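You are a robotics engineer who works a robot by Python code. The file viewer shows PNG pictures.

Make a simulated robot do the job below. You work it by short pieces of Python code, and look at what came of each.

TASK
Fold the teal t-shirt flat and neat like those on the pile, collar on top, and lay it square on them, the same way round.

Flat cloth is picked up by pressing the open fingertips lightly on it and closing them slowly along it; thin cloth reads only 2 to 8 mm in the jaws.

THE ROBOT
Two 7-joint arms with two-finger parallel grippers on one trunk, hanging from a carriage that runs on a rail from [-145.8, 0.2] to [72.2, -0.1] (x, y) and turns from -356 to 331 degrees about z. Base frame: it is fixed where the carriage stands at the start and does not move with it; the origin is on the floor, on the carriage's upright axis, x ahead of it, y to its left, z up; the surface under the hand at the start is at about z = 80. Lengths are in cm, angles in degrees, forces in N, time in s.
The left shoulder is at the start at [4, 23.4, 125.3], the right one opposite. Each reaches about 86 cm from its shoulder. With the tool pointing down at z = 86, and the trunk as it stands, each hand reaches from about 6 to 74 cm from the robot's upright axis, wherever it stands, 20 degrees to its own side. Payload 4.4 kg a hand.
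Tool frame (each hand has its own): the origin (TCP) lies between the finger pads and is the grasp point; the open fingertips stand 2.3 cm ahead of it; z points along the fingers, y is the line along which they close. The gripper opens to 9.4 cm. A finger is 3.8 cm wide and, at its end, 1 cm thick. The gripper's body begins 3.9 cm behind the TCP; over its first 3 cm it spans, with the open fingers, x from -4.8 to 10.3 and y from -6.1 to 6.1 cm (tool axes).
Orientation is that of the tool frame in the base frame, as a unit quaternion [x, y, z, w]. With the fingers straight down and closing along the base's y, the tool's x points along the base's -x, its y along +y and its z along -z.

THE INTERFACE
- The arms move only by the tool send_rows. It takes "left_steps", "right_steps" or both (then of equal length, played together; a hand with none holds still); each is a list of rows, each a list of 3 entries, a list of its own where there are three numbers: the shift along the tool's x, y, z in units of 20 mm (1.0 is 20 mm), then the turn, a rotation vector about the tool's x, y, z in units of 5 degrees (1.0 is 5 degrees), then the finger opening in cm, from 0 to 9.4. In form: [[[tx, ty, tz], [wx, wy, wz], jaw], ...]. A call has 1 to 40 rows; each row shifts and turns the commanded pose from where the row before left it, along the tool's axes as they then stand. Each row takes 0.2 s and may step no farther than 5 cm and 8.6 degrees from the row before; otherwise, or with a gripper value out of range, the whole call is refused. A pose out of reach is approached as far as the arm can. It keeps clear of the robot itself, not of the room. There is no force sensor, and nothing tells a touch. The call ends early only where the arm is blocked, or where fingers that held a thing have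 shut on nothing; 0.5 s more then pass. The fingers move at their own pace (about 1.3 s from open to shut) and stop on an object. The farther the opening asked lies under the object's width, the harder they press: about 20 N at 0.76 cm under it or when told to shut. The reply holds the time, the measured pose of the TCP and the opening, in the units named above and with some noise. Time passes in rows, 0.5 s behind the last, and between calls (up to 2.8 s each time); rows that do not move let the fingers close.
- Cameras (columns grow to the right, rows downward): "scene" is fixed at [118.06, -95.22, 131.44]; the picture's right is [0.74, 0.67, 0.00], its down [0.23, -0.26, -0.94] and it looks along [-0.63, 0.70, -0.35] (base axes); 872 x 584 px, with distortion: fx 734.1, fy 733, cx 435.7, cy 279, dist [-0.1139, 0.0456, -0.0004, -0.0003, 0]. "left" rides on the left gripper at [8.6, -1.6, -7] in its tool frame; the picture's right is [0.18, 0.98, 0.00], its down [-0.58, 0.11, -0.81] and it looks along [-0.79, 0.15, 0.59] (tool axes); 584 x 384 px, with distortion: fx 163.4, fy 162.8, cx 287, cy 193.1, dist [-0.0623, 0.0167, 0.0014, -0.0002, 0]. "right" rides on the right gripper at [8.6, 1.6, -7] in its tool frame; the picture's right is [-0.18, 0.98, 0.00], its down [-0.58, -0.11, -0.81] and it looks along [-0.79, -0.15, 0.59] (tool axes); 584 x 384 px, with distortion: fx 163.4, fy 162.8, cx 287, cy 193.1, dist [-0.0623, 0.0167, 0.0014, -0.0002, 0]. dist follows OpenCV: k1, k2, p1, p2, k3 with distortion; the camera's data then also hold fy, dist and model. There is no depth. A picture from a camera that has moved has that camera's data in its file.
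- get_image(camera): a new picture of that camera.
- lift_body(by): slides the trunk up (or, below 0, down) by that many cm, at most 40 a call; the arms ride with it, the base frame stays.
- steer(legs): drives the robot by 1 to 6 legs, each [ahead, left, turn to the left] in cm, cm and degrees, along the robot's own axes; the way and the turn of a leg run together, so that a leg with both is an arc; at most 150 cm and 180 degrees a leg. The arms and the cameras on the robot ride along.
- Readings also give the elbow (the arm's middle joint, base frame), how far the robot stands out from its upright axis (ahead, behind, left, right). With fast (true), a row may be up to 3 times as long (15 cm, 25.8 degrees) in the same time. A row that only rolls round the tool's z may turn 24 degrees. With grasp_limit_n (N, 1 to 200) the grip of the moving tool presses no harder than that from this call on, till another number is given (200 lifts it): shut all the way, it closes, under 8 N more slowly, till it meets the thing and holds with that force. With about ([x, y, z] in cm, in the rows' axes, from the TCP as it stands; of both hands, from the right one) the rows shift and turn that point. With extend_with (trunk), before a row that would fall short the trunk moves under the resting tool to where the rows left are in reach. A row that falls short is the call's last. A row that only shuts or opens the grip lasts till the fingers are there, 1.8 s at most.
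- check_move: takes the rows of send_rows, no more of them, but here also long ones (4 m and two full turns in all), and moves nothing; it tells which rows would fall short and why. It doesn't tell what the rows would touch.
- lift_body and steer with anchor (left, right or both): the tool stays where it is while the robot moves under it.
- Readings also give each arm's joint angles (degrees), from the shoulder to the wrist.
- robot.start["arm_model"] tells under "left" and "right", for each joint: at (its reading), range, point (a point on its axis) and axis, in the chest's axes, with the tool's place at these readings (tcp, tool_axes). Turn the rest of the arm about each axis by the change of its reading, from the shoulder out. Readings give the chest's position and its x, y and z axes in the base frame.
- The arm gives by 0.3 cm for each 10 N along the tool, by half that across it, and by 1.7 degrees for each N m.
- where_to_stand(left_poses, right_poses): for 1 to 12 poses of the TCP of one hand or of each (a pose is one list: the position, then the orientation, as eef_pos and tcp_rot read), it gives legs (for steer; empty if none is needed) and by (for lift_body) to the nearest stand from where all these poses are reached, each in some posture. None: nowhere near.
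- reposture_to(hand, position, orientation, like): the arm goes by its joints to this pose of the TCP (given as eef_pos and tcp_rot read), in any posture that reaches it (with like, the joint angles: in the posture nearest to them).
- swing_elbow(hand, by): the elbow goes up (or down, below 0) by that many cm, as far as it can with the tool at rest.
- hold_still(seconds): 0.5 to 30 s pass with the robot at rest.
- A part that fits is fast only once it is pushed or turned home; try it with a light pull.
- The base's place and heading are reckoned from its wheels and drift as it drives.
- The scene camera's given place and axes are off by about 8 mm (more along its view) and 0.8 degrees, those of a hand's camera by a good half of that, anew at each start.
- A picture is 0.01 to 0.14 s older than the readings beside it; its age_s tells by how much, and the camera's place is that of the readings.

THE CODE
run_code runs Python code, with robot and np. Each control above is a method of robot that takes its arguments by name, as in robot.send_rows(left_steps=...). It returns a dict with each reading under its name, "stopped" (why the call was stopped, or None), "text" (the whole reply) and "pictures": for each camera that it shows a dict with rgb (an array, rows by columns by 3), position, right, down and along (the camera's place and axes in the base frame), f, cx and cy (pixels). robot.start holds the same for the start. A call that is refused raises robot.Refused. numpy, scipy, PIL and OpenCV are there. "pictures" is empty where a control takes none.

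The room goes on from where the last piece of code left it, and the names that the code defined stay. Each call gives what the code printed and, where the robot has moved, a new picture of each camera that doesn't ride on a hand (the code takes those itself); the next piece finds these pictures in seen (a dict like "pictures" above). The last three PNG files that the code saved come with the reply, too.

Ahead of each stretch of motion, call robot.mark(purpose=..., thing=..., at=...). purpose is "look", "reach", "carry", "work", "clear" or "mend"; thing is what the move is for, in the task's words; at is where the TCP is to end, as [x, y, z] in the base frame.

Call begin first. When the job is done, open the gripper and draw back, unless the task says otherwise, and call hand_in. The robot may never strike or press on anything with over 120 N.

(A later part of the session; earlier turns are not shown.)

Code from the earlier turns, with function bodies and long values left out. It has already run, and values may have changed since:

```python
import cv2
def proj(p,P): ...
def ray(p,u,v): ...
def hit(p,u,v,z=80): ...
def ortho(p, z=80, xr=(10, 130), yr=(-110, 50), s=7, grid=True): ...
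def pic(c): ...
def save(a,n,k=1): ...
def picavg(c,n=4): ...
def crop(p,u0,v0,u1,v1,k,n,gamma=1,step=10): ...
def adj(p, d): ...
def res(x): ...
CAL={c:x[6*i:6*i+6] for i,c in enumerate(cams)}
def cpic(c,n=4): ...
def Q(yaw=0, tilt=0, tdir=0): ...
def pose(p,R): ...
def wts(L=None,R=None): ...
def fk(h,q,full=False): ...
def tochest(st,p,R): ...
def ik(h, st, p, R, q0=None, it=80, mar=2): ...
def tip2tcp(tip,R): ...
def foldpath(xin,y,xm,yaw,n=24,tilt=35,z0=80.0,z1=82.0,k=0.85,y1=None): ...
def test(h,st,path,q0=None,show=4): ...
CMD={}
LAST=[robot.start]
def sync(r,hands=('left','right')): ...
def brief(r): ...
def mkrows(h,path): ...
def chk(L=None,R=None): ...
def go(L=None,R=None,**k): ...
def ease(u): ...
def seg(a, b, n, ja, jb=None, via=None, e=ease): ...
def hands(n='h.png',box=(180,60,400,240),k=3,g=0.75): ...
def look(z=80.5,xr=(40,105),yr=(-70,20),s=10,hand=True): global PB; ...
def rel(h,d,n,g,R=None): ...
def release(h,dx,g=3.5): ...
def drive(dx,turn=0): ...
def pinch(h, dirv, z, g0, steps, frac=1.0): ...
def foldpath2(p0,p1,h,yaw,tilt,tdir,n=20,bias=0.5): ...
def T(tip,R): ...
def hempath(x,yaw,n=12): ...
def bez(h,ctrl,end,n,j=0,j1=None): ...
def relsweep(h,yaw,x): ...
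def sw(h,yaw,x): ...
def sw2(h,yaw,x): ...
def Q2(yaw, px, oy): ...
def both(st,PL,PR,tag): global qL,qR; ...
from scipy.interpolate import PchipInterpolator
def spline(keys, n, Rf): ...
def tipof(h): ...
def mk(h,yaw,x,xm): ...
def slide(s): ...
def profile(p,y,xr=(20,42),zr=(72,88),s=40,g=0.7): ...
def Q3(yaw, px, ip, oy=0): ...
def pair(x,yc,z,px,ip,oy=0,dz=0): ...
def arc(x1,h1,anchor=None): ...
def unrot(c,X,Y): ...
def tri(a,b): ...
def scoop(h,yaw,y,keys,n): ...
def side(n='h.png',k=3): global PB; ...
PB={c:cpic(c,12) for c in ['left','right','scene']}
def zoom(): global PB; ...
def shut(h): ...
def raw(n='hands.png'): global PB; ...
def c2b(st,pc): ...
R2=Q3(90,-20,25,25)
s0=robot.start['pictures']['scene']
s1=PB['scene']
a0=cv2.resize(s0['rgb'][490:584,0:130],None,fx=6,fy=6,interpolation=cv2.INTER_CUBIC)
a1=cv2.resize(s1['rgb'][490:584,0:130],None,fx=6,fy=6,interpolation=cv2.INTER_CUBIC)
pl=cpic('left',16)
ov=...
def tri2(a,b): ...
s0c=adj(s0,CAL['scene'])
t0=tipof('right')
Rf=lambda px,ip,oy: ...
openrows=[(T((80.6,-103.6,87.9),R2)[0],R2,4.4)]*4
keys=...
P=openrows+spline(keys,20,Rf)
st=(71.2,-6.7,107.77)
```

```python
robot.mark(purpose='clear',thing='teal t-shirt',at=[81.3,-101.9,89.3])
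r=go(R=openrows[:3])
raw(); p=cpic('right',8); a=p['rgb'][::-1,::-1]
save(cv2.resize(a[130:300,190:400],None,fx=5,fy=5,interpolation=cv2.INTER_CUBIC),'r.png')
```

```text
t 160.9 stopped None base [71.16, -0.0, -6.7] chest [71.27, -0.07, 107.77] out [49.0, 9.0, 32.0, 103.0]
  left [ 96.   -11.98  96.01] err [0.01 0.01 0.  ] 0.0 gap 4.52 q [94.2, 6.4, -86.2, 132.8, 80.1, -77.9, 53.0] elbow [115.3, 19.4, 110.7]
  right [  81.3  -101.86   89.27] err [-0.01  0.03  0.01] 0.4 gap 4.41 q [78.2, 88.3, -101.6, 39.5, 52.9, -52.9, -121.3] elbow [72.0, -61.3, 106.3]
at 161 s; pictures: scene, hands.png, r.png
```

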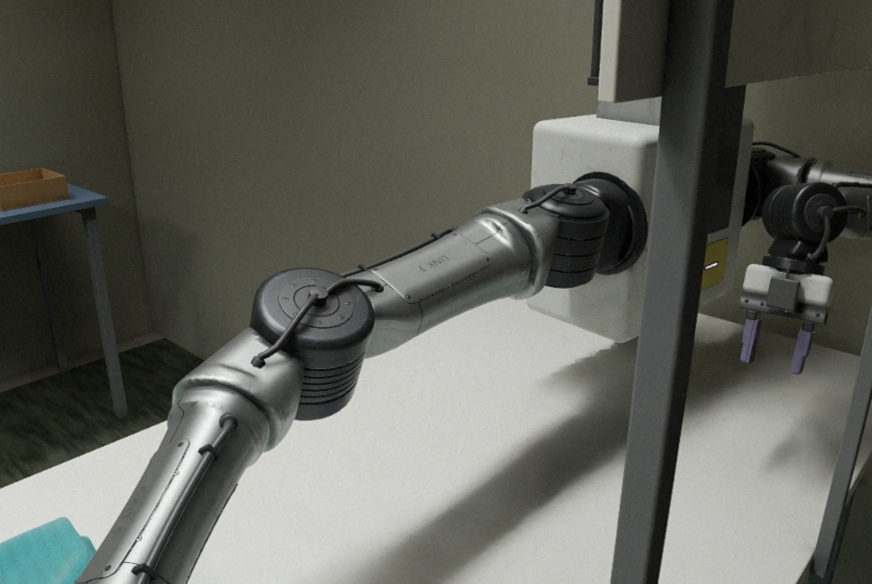

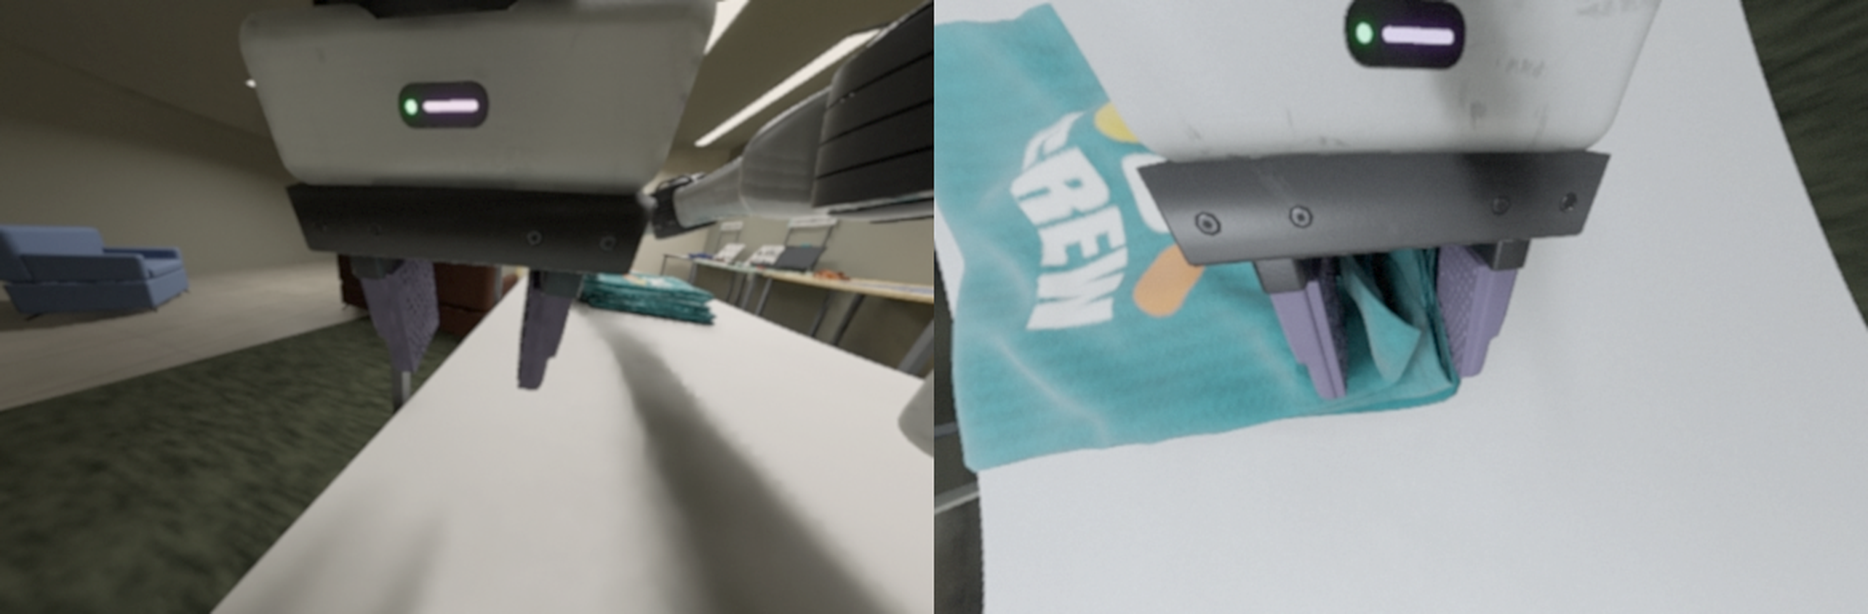

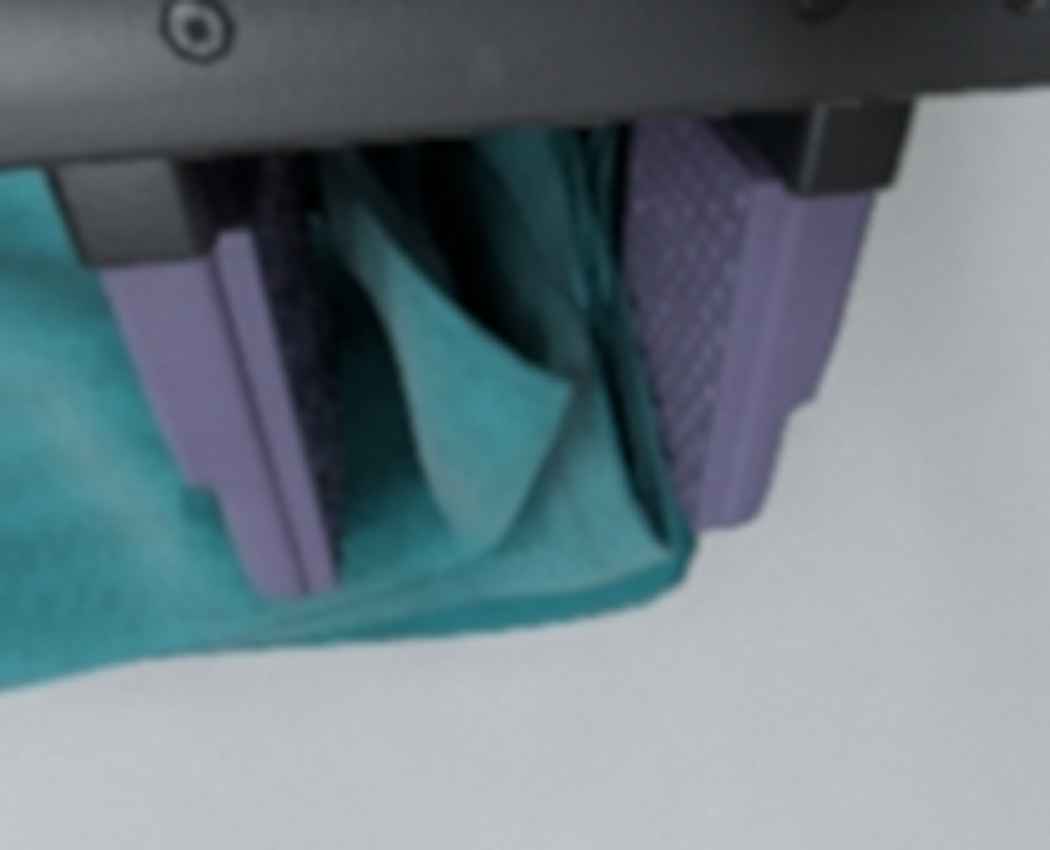

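```python
def corners(p,R,j):
    return np.array([p+R.apply([sx*1.9,sy*(j/2+o),2.3]) for sy in (-1,1) for o in (0,1) for sx in (-1,1)])
print(corners(*CMD['right'],4.4).round(1))
keys=[[0,80.6,-103.6,87.9,4.4,-20,25,25],[0.14,83.4,-103.3,87.9,4.4,-20,25,25],[0.27,86.0,-102.8,88.3,4.4,-19,25,25],[0.37,87.6,-101.0,90.5,4.4,-18,25,25],[0.58,86,-93,97.5,4.4,-14,25,22],[1,74,-74,104,4.4,-4,25,15]]
P=spline(keys,22,Rf)
c=chk(R=P)
for p,R,j in P: print((p+2.3*R.apply([0,0,1])).round(1),end=' ')
if 'every row is in reach' in c['text']:
    robot.mark(purpose='clear',thing='teal t-shirt',at=[float(v) for v in P[-1][0]])
    r=go(R=P)
    raw(); PB['right']=cpic('right',10); save(ortho(PB['right'],z=86.8,xr=(40,95),yr=(-115,-68),s=18),'o_r.png')
```

```text
[[  82.4 -102.7   85.8]
 [  82.9 -105.2   88.6]
 [  83.3 -102.8   85.5]
 [  83.9 -105.3   88.3]
 [  78.3 -102.    87.2]
 [  78.8 -104.5   90. ]
 [  77.3 -101.9   87.5]
 [  77.9 -104.4   90.3]]
every row is in reach
[  80.9 -103.6   87.9] [  81.4 -103.5   87.9] [  82.  -103.5   87.9] [  82.8 -103.4   87.9] [  83.7 -103.3   87.9] [  84.7 -103.1   88. ] [  85.8 -102.9   88.2] [  86.9 -102.2   89.1] [  87.6 -100.9   90.7] [ 87.4 -98.9  92.7] [ 86.9 -96.4  95. ] [ 86.2 -93.7  97.1] [ 85.4 -91.2  98.5] [ 84.3 -88.7  99.7] [ 83.  -86.2 100.8] [ 81.5 -83.8 101.8] [ 79.9 -81.5 102.6] [ 78.4 -79.4 103.1] [ 76.9 -77.5 103.5] [ 75.7 -76.  103.8] [ 74.7 -74.8 103.9] [ 74. -74. 104.] t 166.1 stopped None base [71.16, -0.0, -6.7] chest [71.27, -0.05, 107.98] out [49.0, 26.0, 32.0, 76.0]
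  left [ 96.01 -11.95  96.01] err [0.02 0.04 0.  ] 0.1 gap 4.52 q [94.0, 6.4, -86.5, 132.8, 79.7, -77.8, 53.1] elbow [115.3, 19.4, 110.8]
  right [ 74.13 -72.45 105.64] err [-0.02  0.07 -0.12] 0.3 gap 4.45 q [96.4, 131.2, -73.6, 122.1, 57.5, -99.5, -116.1] elbow [46.7, -51.1, 106.4]
at 166 s; pictures: scene, hands.png, o_r.png
```

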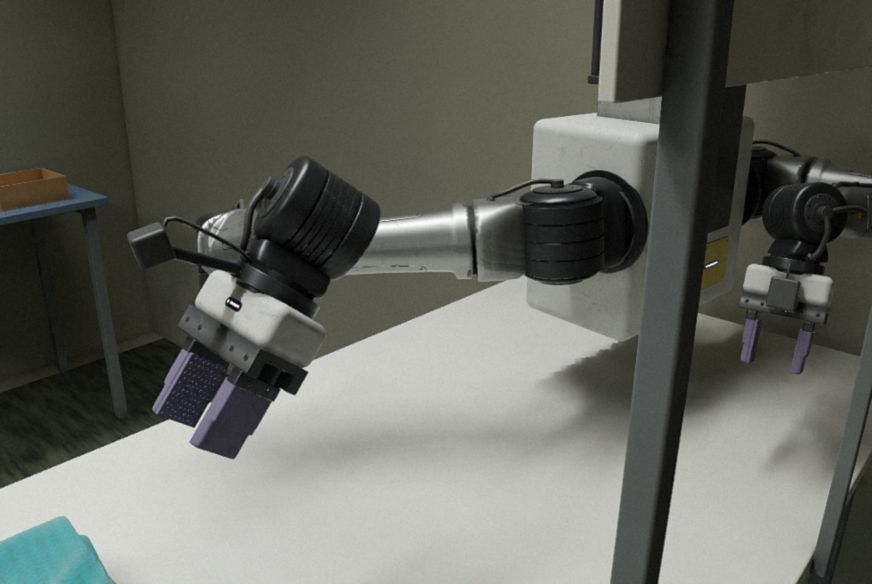

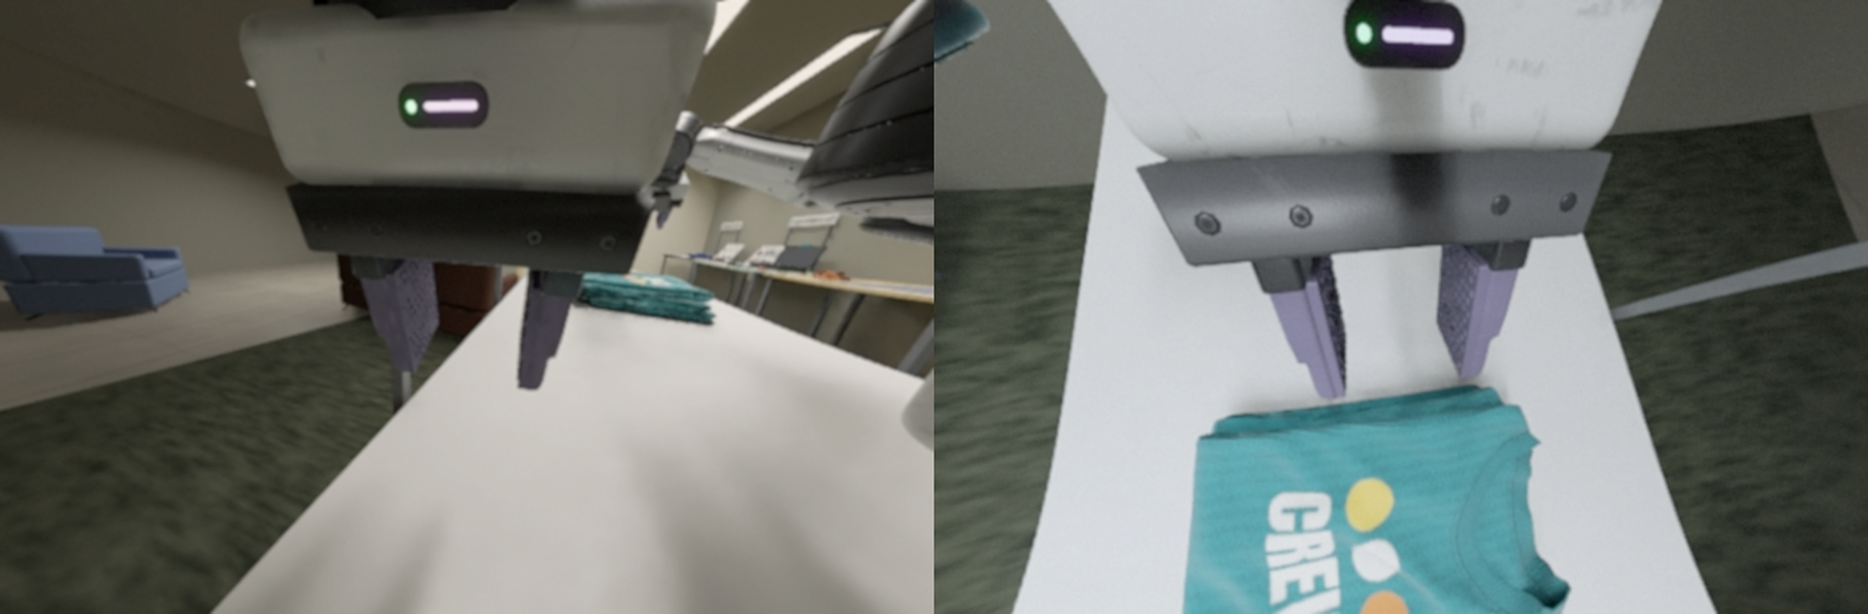

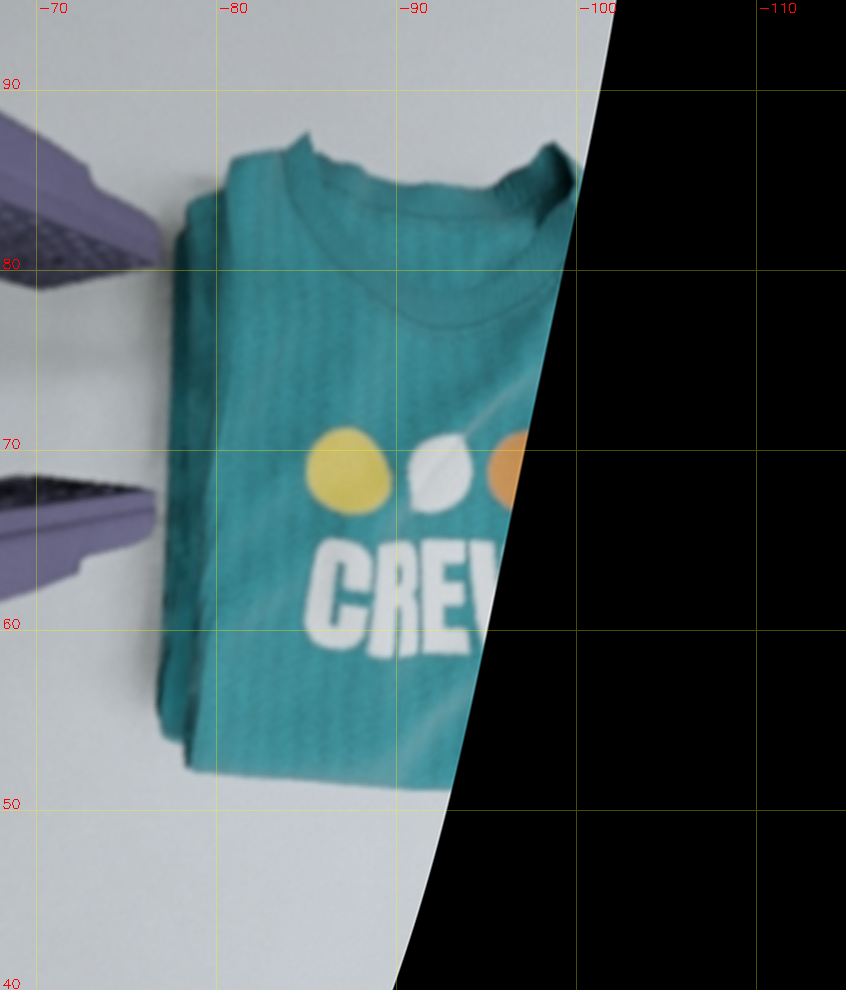

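```python
p=PB['right']; print(p['position'],p['along'])
a=p['rgb'][::-1,::-1]
save(cv2.resize(a[230:384,140:420],None,fx=5,fy=5,interpolation=cv2.INTER_CUBIC),'r.png')
pl=cpic('left',16); a=pl['rgb'][::-1,::-1]
save((255*(cv2.resize(a[155:215,350:480],None,fx=10,fy=10,interpolation=cv2.INTER_CUBIC)/255.)**0.65).astype(np.uint8),'l.png')
s1=cpic('scene',8)
a0=cv2.resize(s0['rgb'][490:584,0:130],None,fx=6,fy=6,interpolation=cv2.INTER_CUBIC); a1=cv2.resize(s1['rgb'][490:584,0:130],None,fx=6,fy=6,interpolation=cv2.INTER_CUBIC)
save(np.hstack([a0,a1]),'s.png')
```

```text
[ 73.33320637 -74.38682027 116.08128043] [ 0.09002813  0.22339117 -0.97055396]
at 166 s; pictures: r.png, l.png, s.png
```

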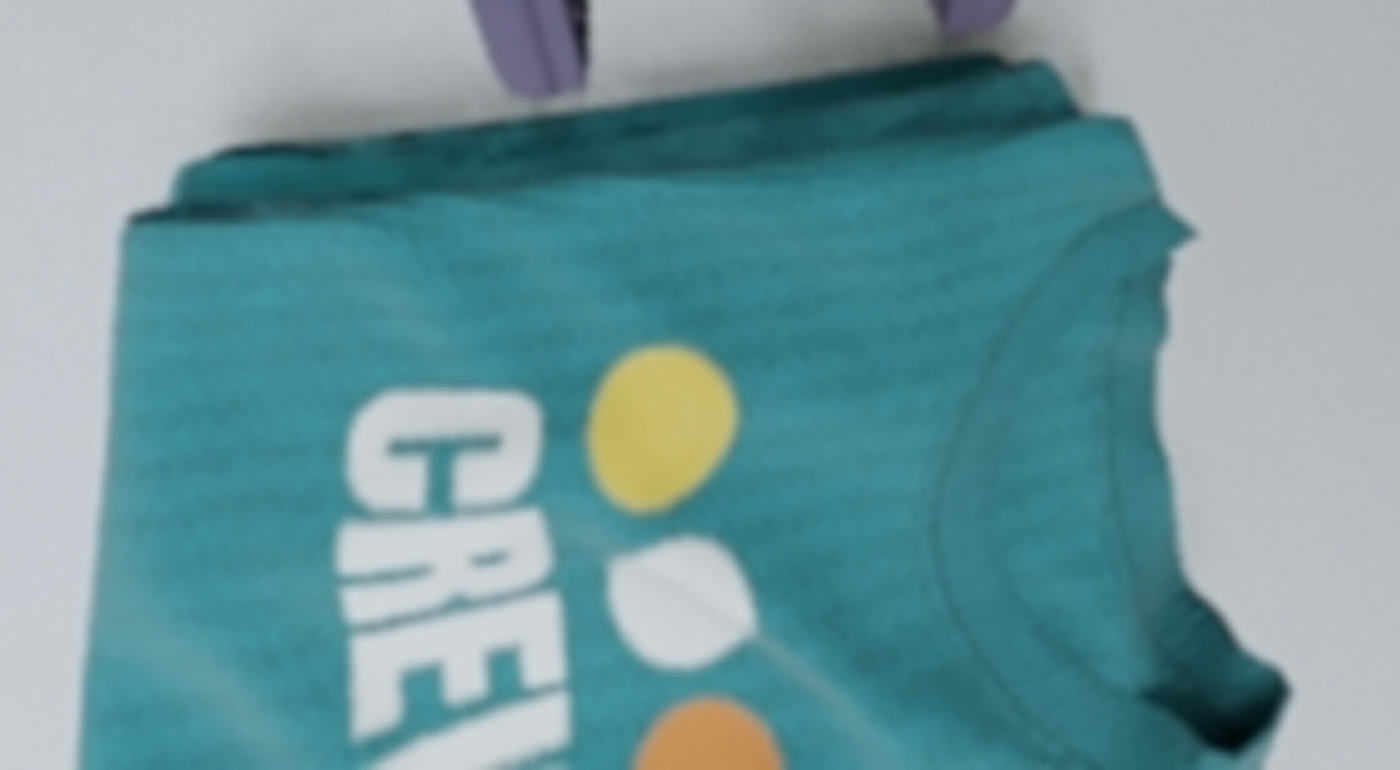

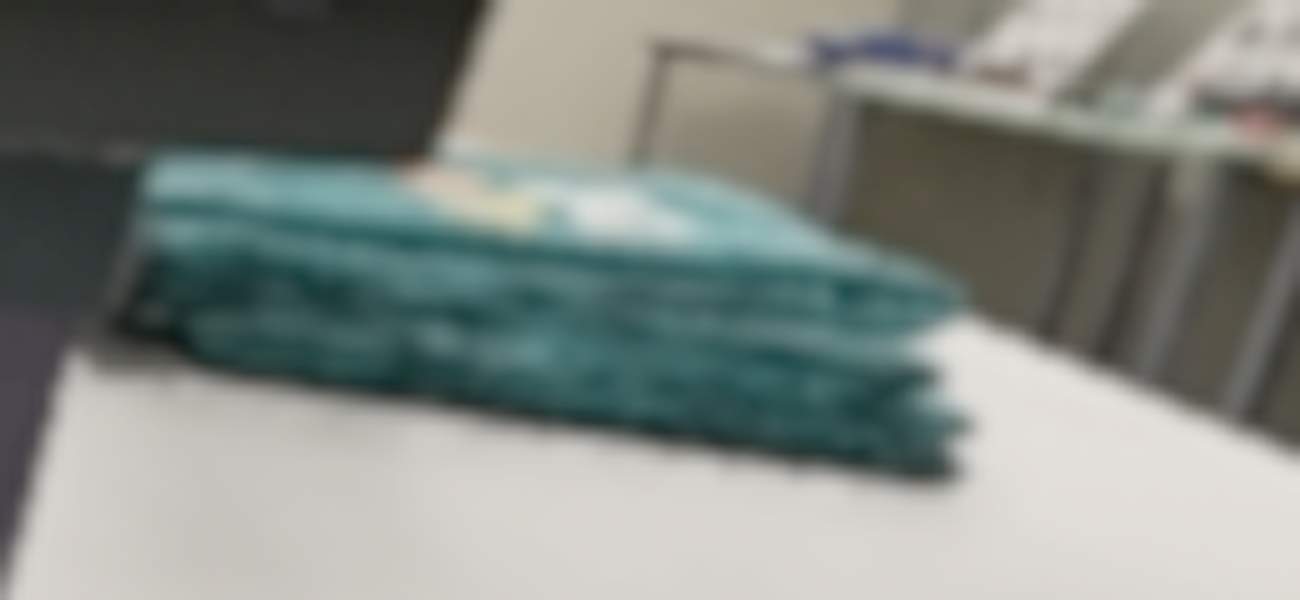

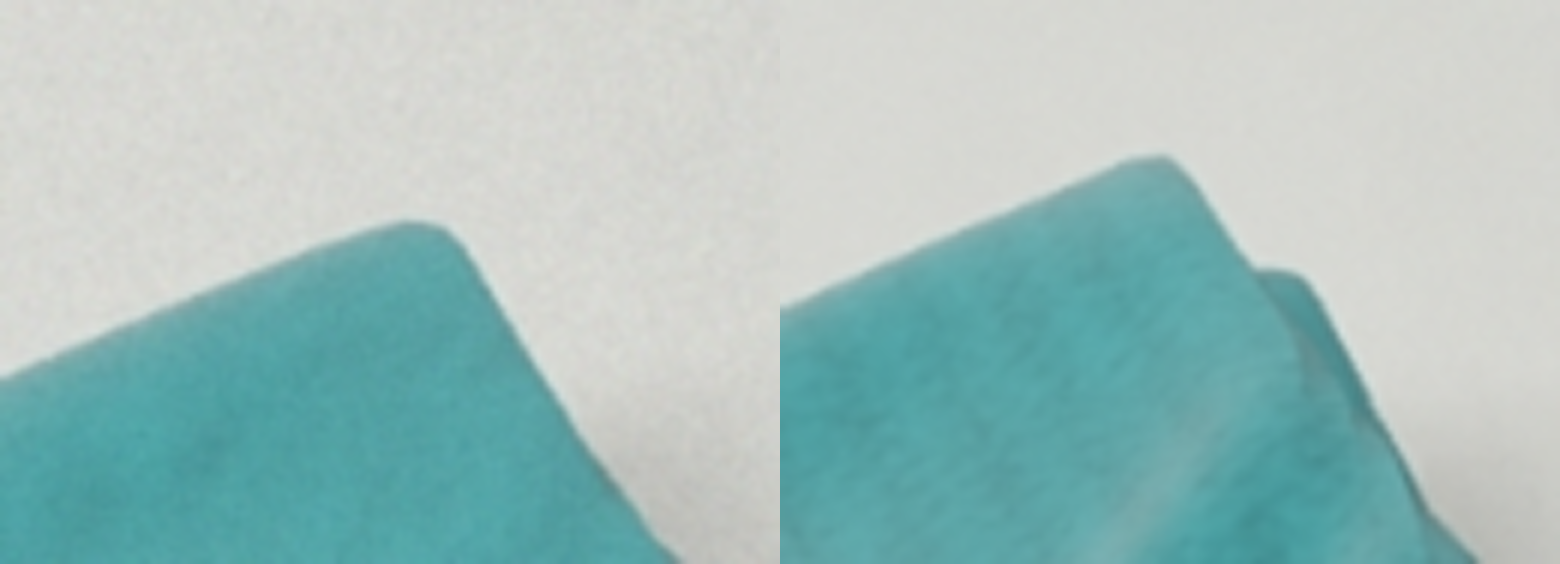

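```python
R3=Q3(90,-4,25,22); e3=T((75.5,-92,97.5),R3)
P=seg(CMD['right'],e3,9,4.4,2.0)
c=chk(R=P)
if 'every row is in reach' in c['text']:
    robot.mark(purpose='reach',thing='collar of the teal t-shirt',at=[float(v) for v in P[-1][0]])
    PR1=PB['right']
    r=go(R=P)
    raw(); PB['right']=cpic('right',10); save(ortho(PB['right'],z=86.8,xr=(40,95),yr=(-115,-68),s=18),'o_r.png')
    a=PB['right']['rgb'][::-1,::-1]; save(cv2.resize(a[200:384,250:450],None,fx=6,fy=6,interpolation=cv2.INTER_CUBIC),'r.png')
```

```text
every row is in reach
t 168.3 stopped None base [71.16, -0.01, -6.7] chest [71.29, -0.06, 106.8] out [49.0, 19.0, 32.0, 92.0]
  left [ 96.05 -11.98  96.03] err [0.06 0.01 0.02] 0.1 gap 4.52 q [95.1, 6.4, -84.9, 132.5, 81.7, -78.2, 52.8] elbow [115.3, 19.4, 110.4]
  right [ 75.57 -90.29  99.01] err [-0.08  0.03 -0.05] 0.1 gap 2.05 q [95.2, 118.9, -86.4, 87.8, 47.0, -72.4, -124.6] elbow [53.2, -56.0, 105.6]
at 168 s; pictures: scene, hands.png, o_r.png, r.png
```

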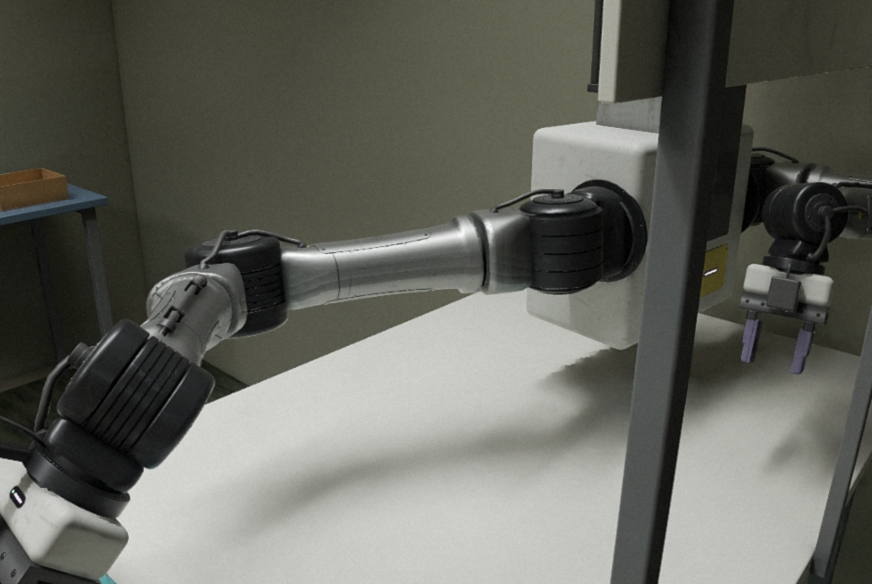

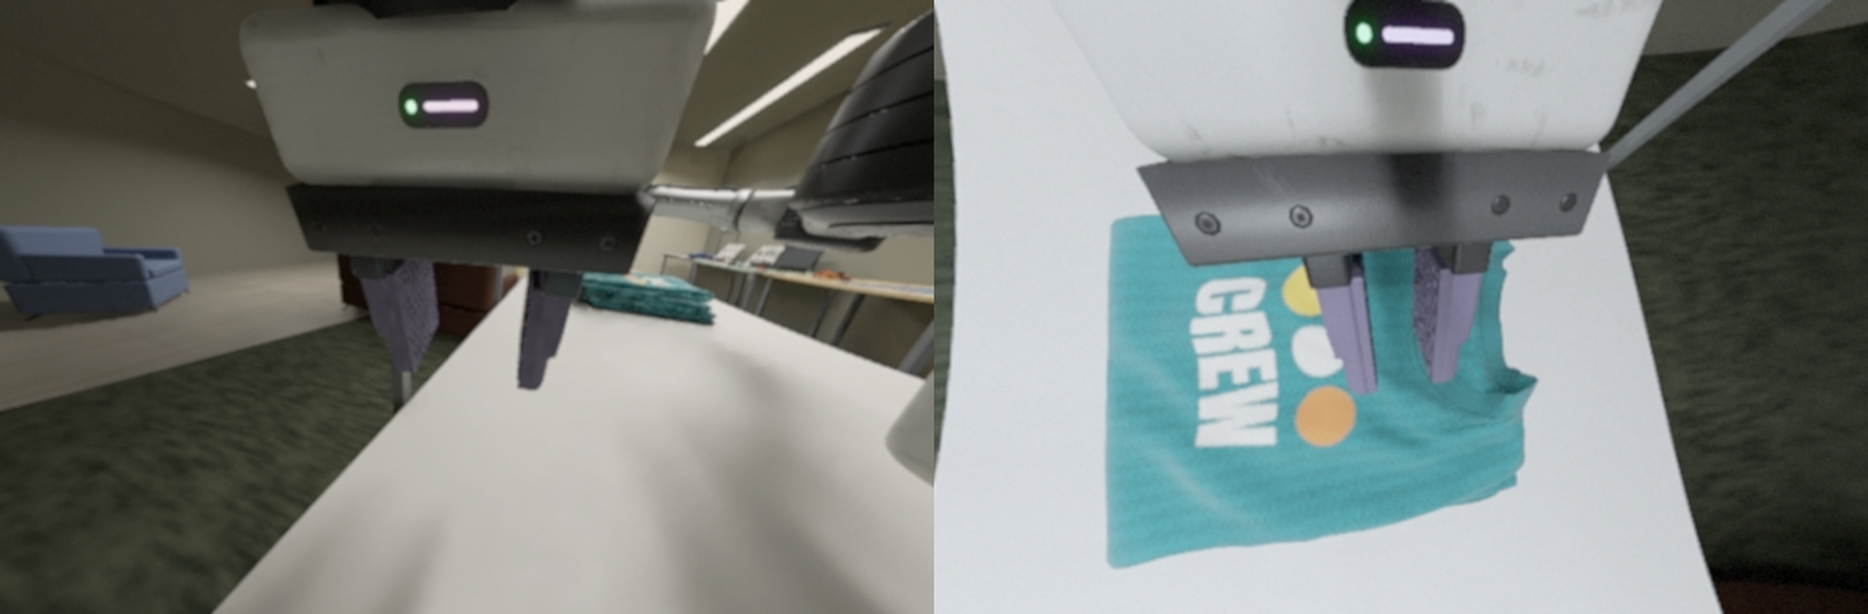

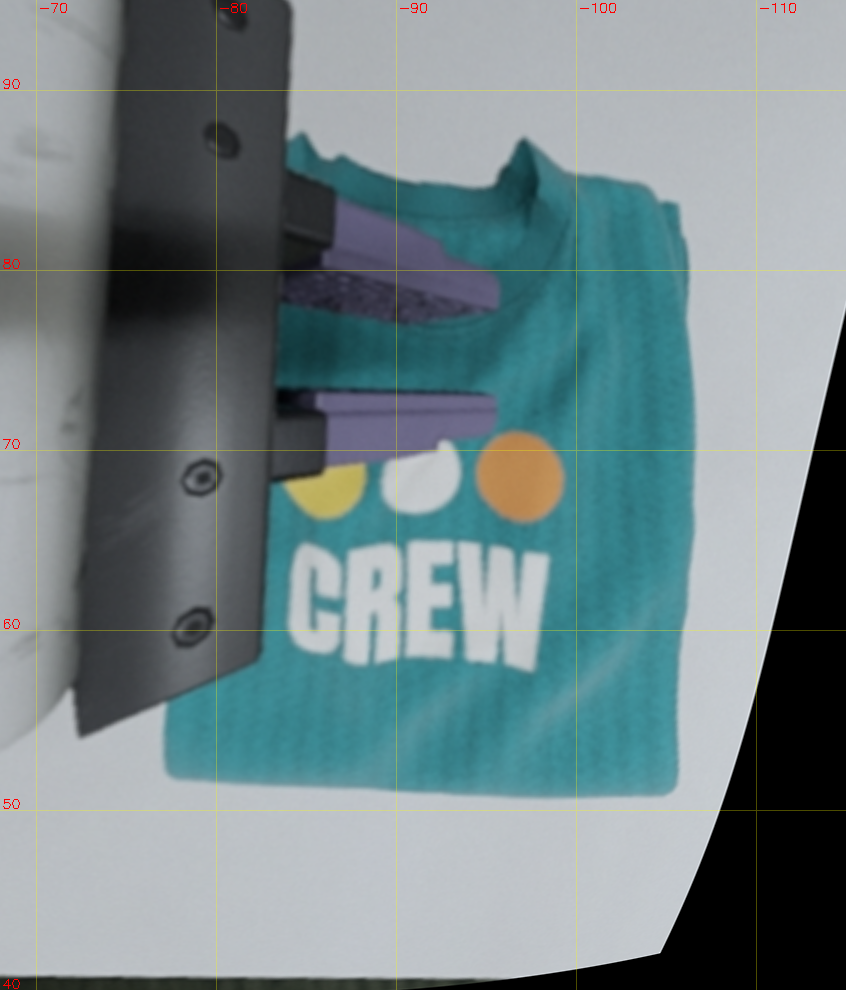

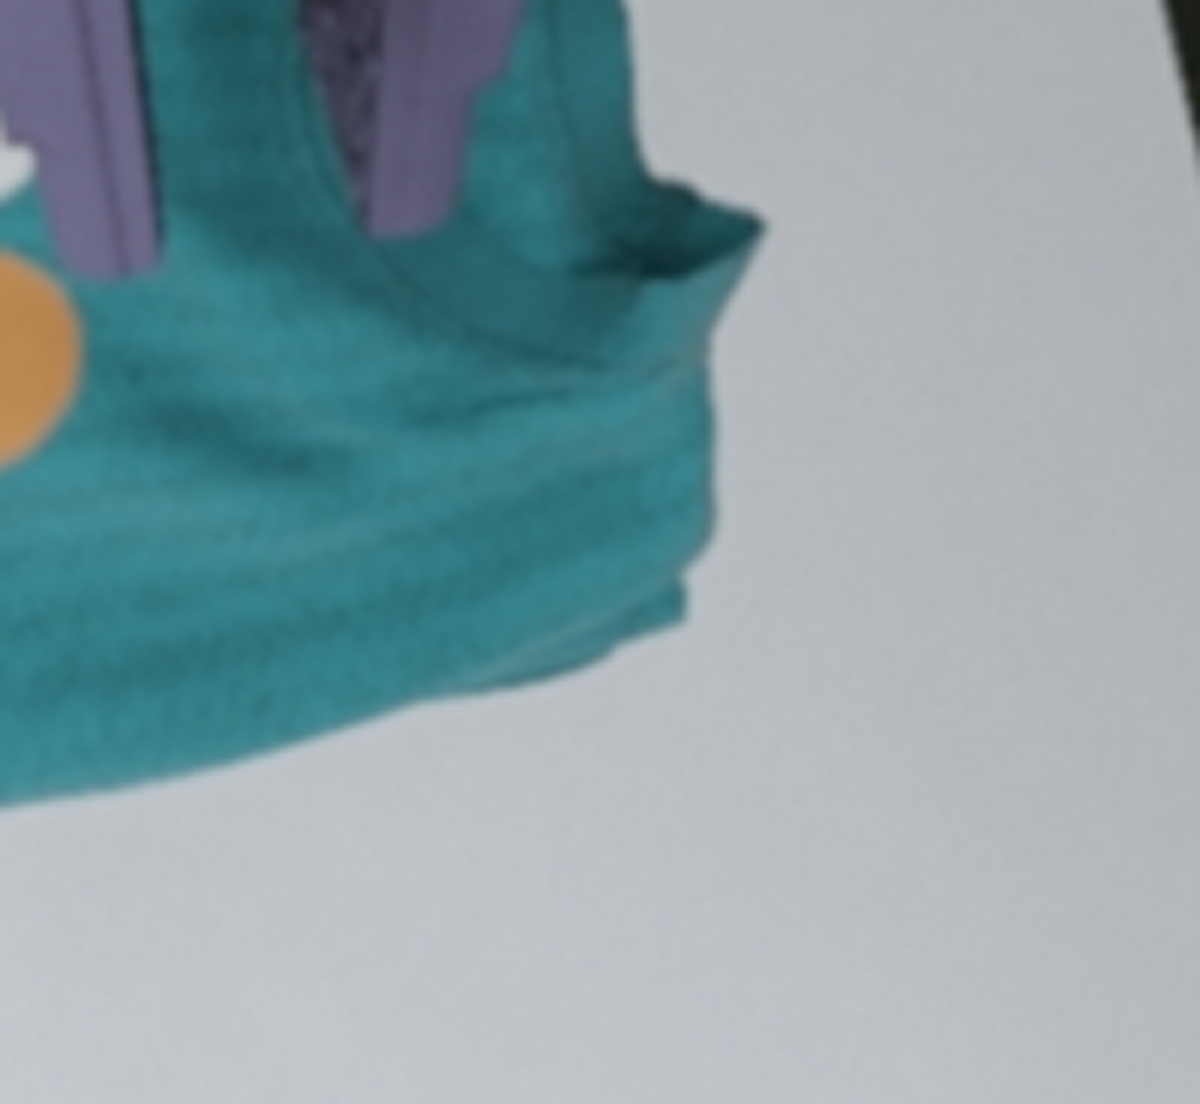

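```python
PR2=PB['right']; print(PR2['position'])
crop(PR1,170,0,330,140,7,'a.png'); crop(PR2,190,60,350,240,6,'b.png')
```

```text
[ 74.77325537 -90.9875939  109.61915368]
at 168 s; pictures: a.png, b.png
```

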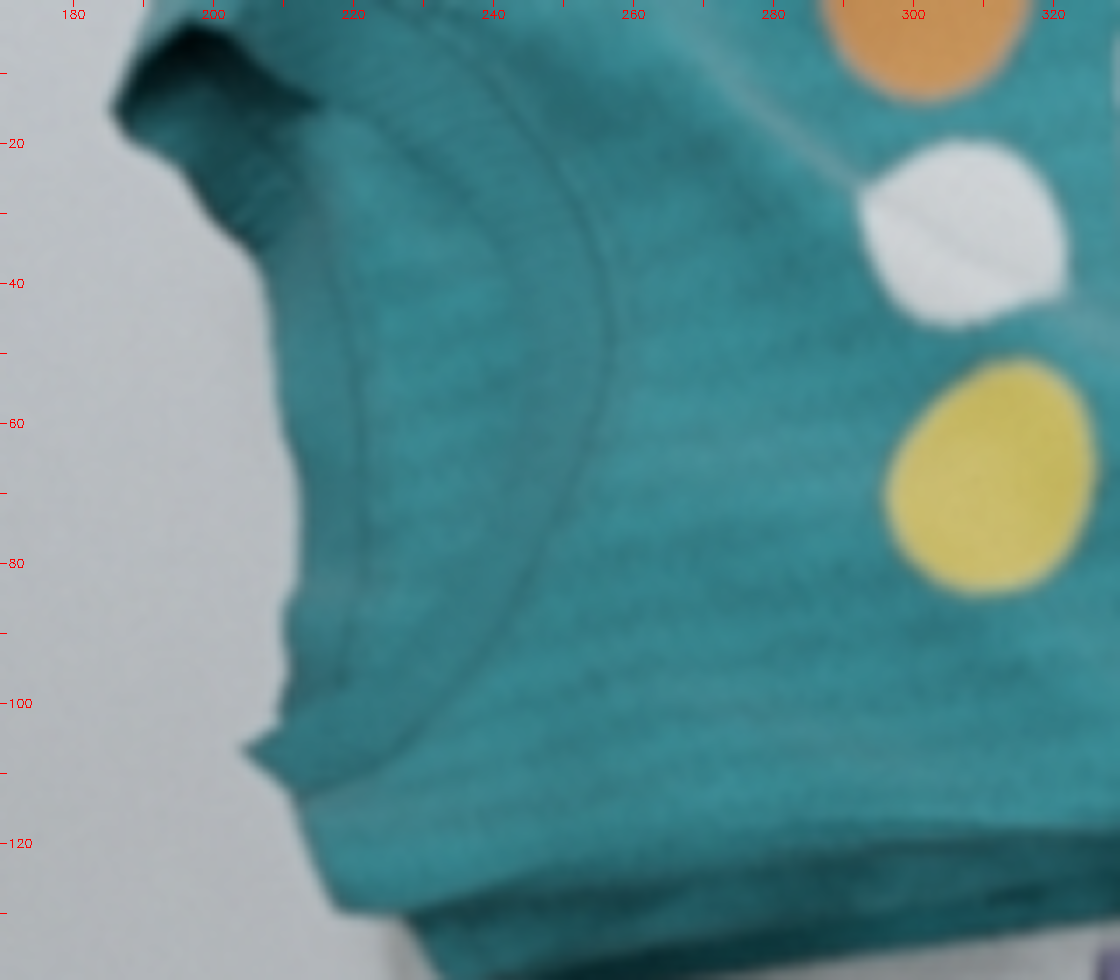

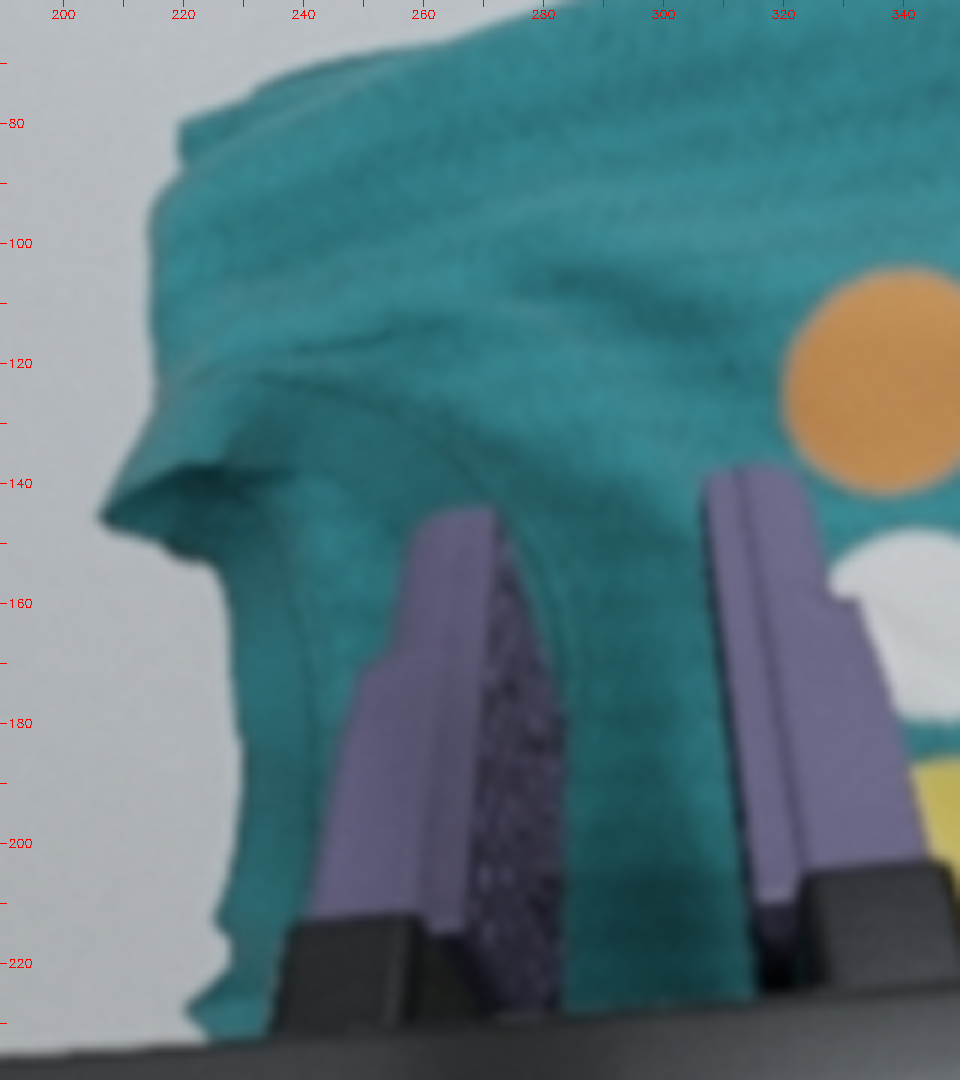

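```python
for nm,a,b in [('far tip',(185.3,15),(205.8,145.3)),('band top',(197,3),(223,137)),('band foot',(215,14.5),(238,139)),('back band kink',(206.5,37),(225,153.5)),('near tip',(203.8,106.5),(220,228)),('orange near',(302,14),(337,142)),('white far',(307,19.5),(342,147.5)),('white near',(305,46),(344,180))]:
    print(nm,tri2((PR1,a),(PR2,b)))
# dense heights by matching the two views
zs=np.arange(85,91,0.25); xr=(48,90); yr=(-102,-76); s=8
cost=[]
for z in zs:
    A=ortho(PR1,z,xr,yr,s,False).astype(np.float32); B=ortho(PR2,z,xr,yr,s,False).astype(np.float32)
    hp=lambda I: cv2.GaussianBlur(I,(0,0),1.0)-cv2.GaussianBlur(I,(0,0),5)
    A=hp(A); B=hp(B); g=lambda I: cv2.GaussianBlur(I.sum(-1),(0,0),7)
    cost.append(g(A*B)/np.sqrt(g(A*A)*g(B*B)+1e-6))
cost=np.array(cost); H=zs[cost.argmax(0)]; C=cost.max(0)
np.set_printoptions(linewidth=200)
for x in range(86,50,-2):
    print(x,' '.join(('%5.1f'%H[int((xr[1]-x)*s),int((yr[1]-y)*s)] if C[int((xr[1]-x)*s),int((yr[1]-y)*s)]>0.75 else '    .') for y in range(-78,-101,-2)))
```

```text
far tip (array([ 85.8, -96.4,  89.7]), [array([-0.1, -0. ]), array([0.1, 0. ])])
band top (array([ 83.3, -96.9,  90.2]), [array([1.3, 0.3]), array([-1.4,  0. ])])
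band foot (array([ 82. , -96.8,  88.1]), [array([-0.1, -0. ]), array([ 0.1, -0. ])])
back band kink (array([ 84.8, -95.6,  86.3]), [array([-0.6, -0.1]), array([ 0.7, -0. ])])
near tip (array([ 87.5, -84.9,  87.3]), [array([0.1, 0. ]), array([-0.1,  0. ])])
orange near (array([ 69.3, -94.3,  87.9]), [array([-0.2,  0.2]), array([ 0.3, -0.1])])
white far (array([ 68.7, -93.5,  87.8]), [array([-0.4,  0.3]), array([ 0.6, -0.2])])
white near (array([ 69.5, -89.4,  89.2]), [array([ 0.7, -0.4]), array([-0.8,  0.3])])
86     .     .     .     .     .  85.8  85.2  87.2  85.0  89.5     .     .
84     .     .     .     .     .     .  85.8  87.2  87.0     .     .     .
82     .     .     .     .     .     .     .  89.5  87.5     .     .     .
80     .     .     .     .     .     .     .     .     .     .     .     .
78     .     .     .     .     .     .     .     .     .     .     .     .
76     .     .     .     .     .     .     .     .     .     .     .     .
74     .     .     .     .     .     .     .     .     .     .     .     .
72     .     .     .     .     .     .     .     .     .     .     .     .
70     .     .     .     .     .     .     .     .  88.0     .     .     .
68     .     .     .     .     .  89.2  89.0  88.0  88.0     .     .     .
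66     .     .     .     .  89.0  89.2  88.2  88.0     .     .     .     .
64     .     .     .     .  89.0  89.2     .  88.0     .     .     .     .
62     .     .     .     .  88.8  89.0     .  88.0     .     .     .     .
60     .     .     .  88.0  88.5  89.0  88.5  88.0     .     .     .     .
58     .     .     .     .  88.2  88.8  88.5     .     .     .     .     .
56     .     .  88.8  88.5  88.5  88.5     .     .     .     .     .     .
54     .  88.2  88.0  88.0  88.0     .     .     .     .     .     .     .
52  88.2  88.0  88.0  88.0  87.5  87.2  87.0     .     .     .     .     .
at 168 s; pictures: none, as the robot has not moved
```

```python
def cpath(keys,n):
    # keys: u, lower fingertip corner xyz, jaw, px, lean
    K=np.array(keys,float); f=PchipInterpolator(K[:,0],K[:,1:],axis=0); out=[]
    for i in range(1,n+1):
        v=f(i/n); R=Q3(90,v[4],25,v[5]-25); out.append((v[:3]-R.apply([-1.9,0,2.3]),R,float(K[0,4])))
    return out
C0=CMD['right'][0]+CMD['right'][1].apply([-1.9,0,2.3]); print(C0)
keys=[[0,*C0,2,-4,47],[0.06,75.9,-91.4,95.9,2,-4,47],[0.28,80.6,-99.0,91.5,2,-2,43],[0.42,81.4,-100.4,87.9,2,-2,42],[0.52,81.5,-100.9,86.7,2,-2,42],[0.78,81.5,-103.2,86.6,2,-2,45],[0.88,81.5,-103.5,88.2,2,-2,46],[1,81.2,-103.2,90.5,2,-2,47]]
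P=cpath(keys,21)
c=chk(R=P)
st=(71.2,-6.7,106.8); q=test('right',st,[(p,R) for p,R,j in P],LAST[0]['right_joint angles'],3)
for p,R,j in P: print((p+R.apply([-1.9,0,2.3])).round(1),end=' ')
```

```text
[ 75.44398732 -90.70347038  96.11224154]
every row is in reach
   right 0 [ 76.  -90.8  98.9] [  95.  118.  -87.   86.   47.  -72. -125.] 0.01 [ 54. -56. 106.]
   right 3 [ 79.  -95.9  96.7] [  96.  109.  -90.   69.   51.  -65. -129.] 0.0 [ 59. -59. 106.]
   right 6 [ 81.1 -99.5  93. ] [  96.  100.  -98.   53.   59.  -57. -134.] 0.0 [ 65. -61. 106.]
   right 9 [  81.6 -100.6   90. ] [  95.   96. -105.   46.   66.  -51. -134.] 0.0 [ 67. -61. 106.]
   right 12 [  81.6 -101.6   89.6] [  94.   94. -107.   41.   70.  -47. -136.] 0.0 [ 69. -61. 106.]
   right 15 [  81.6 -102.8   89.6] [  93.   91. -110.   35.   74.  -43. -138.] 0.0 [ 70. -61. 106.]
   right 18 [  81.6 -103.1   91.6] [  95.   92. -106.   36.   69.  -45. -139.] 0.0 [ 70. -61. 106.]
   right 20 [  81.3 -102.8   93.5] [  98.   94. -102.   40.   62.  -49. -138.] 0.0 [ 69. -61. 106.]
[ 75.8 -91.2  96. ] [ 76.4 -92.2  95.6] [ 77.6 -94.   94.8] [ 78.8 -96.1  93.7] [ 80.  -98.   92.5] [ 80.6 -99.1  91.4] [ 81.  -99.7  90.1] [  81.3 -100.1   88.7] [  81.4 -100.5   87.8] [  81.5 -100.7   87. ] [  81.5 -100.9   86.7] [  81.5 -101.3   86.7] [  81.5 -101.8   86.6] [  81.5 -102.3   86.6] [  81.5 -102.8   86.6] [  81.5 -103.1   86.6] [  81.5 -103.3   86.8] [  81.5 -103.5   87.8] [  81.5 -103.5   88.6] [  81.4 -103.4   89.5] [  81.2 -103.2   90.5]
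at 168 s; pictures: scene
```

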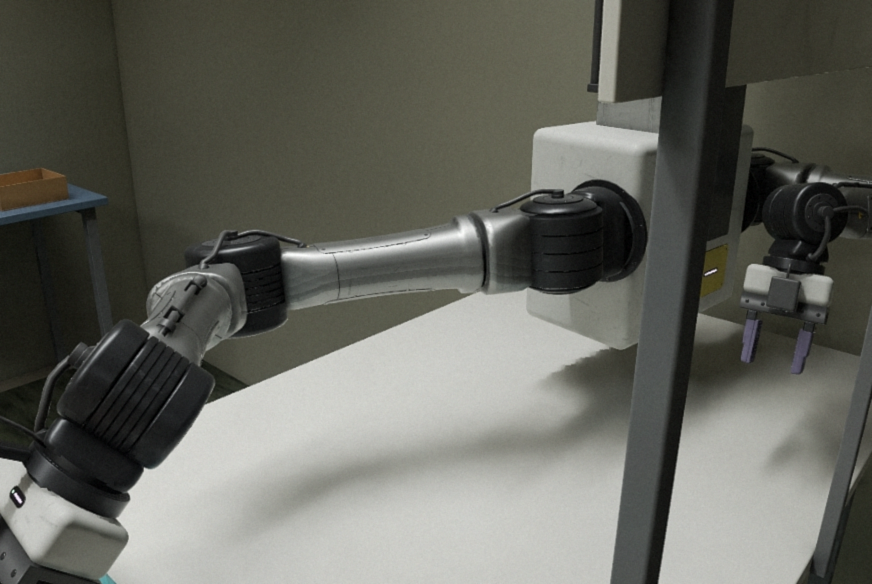

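```python
robot.mark(purpose='reach',thing='shoulder of the teal t-shirt',at=[float(v) for v in P[10][0]])
PS=P
r=go(R=P[:11])
raw(); PA_=cpic('right',8); a=PA_['rgb'][::-1,::-1]; save(cv2.resize(a[130:300,190:400],None,fx=5,fy=5,interpolation=cv2.INTER_CUBIC),'r.png')
```

```text
t 170.9 stopped None base [71.16, -0.0, -6.7] chest [71.27, -0.06, 106.8] out [49.0, 9.0, 32.0, 102.0]
  left [ 96.02 -11.97  96.01] err [0.03 0.02 0.  ] 0.1 gap 4.52 q [95.1, 6.4, -85.0, 132.5, 81.7, -78.2, 52.8] elbow [115.3, 19.4, 110.4]
  right [  81.56 -100.77   89.71] err [-0.04  0.03  0.03] 0.3 gap 2.05 q [91.1, 95.7, -103.0, 45.6, 67.5, -49.3, -133.8] elbow [67.4, -60.99, 106.1]
at 171 s; pictures: scene, hands.png, r.png
```

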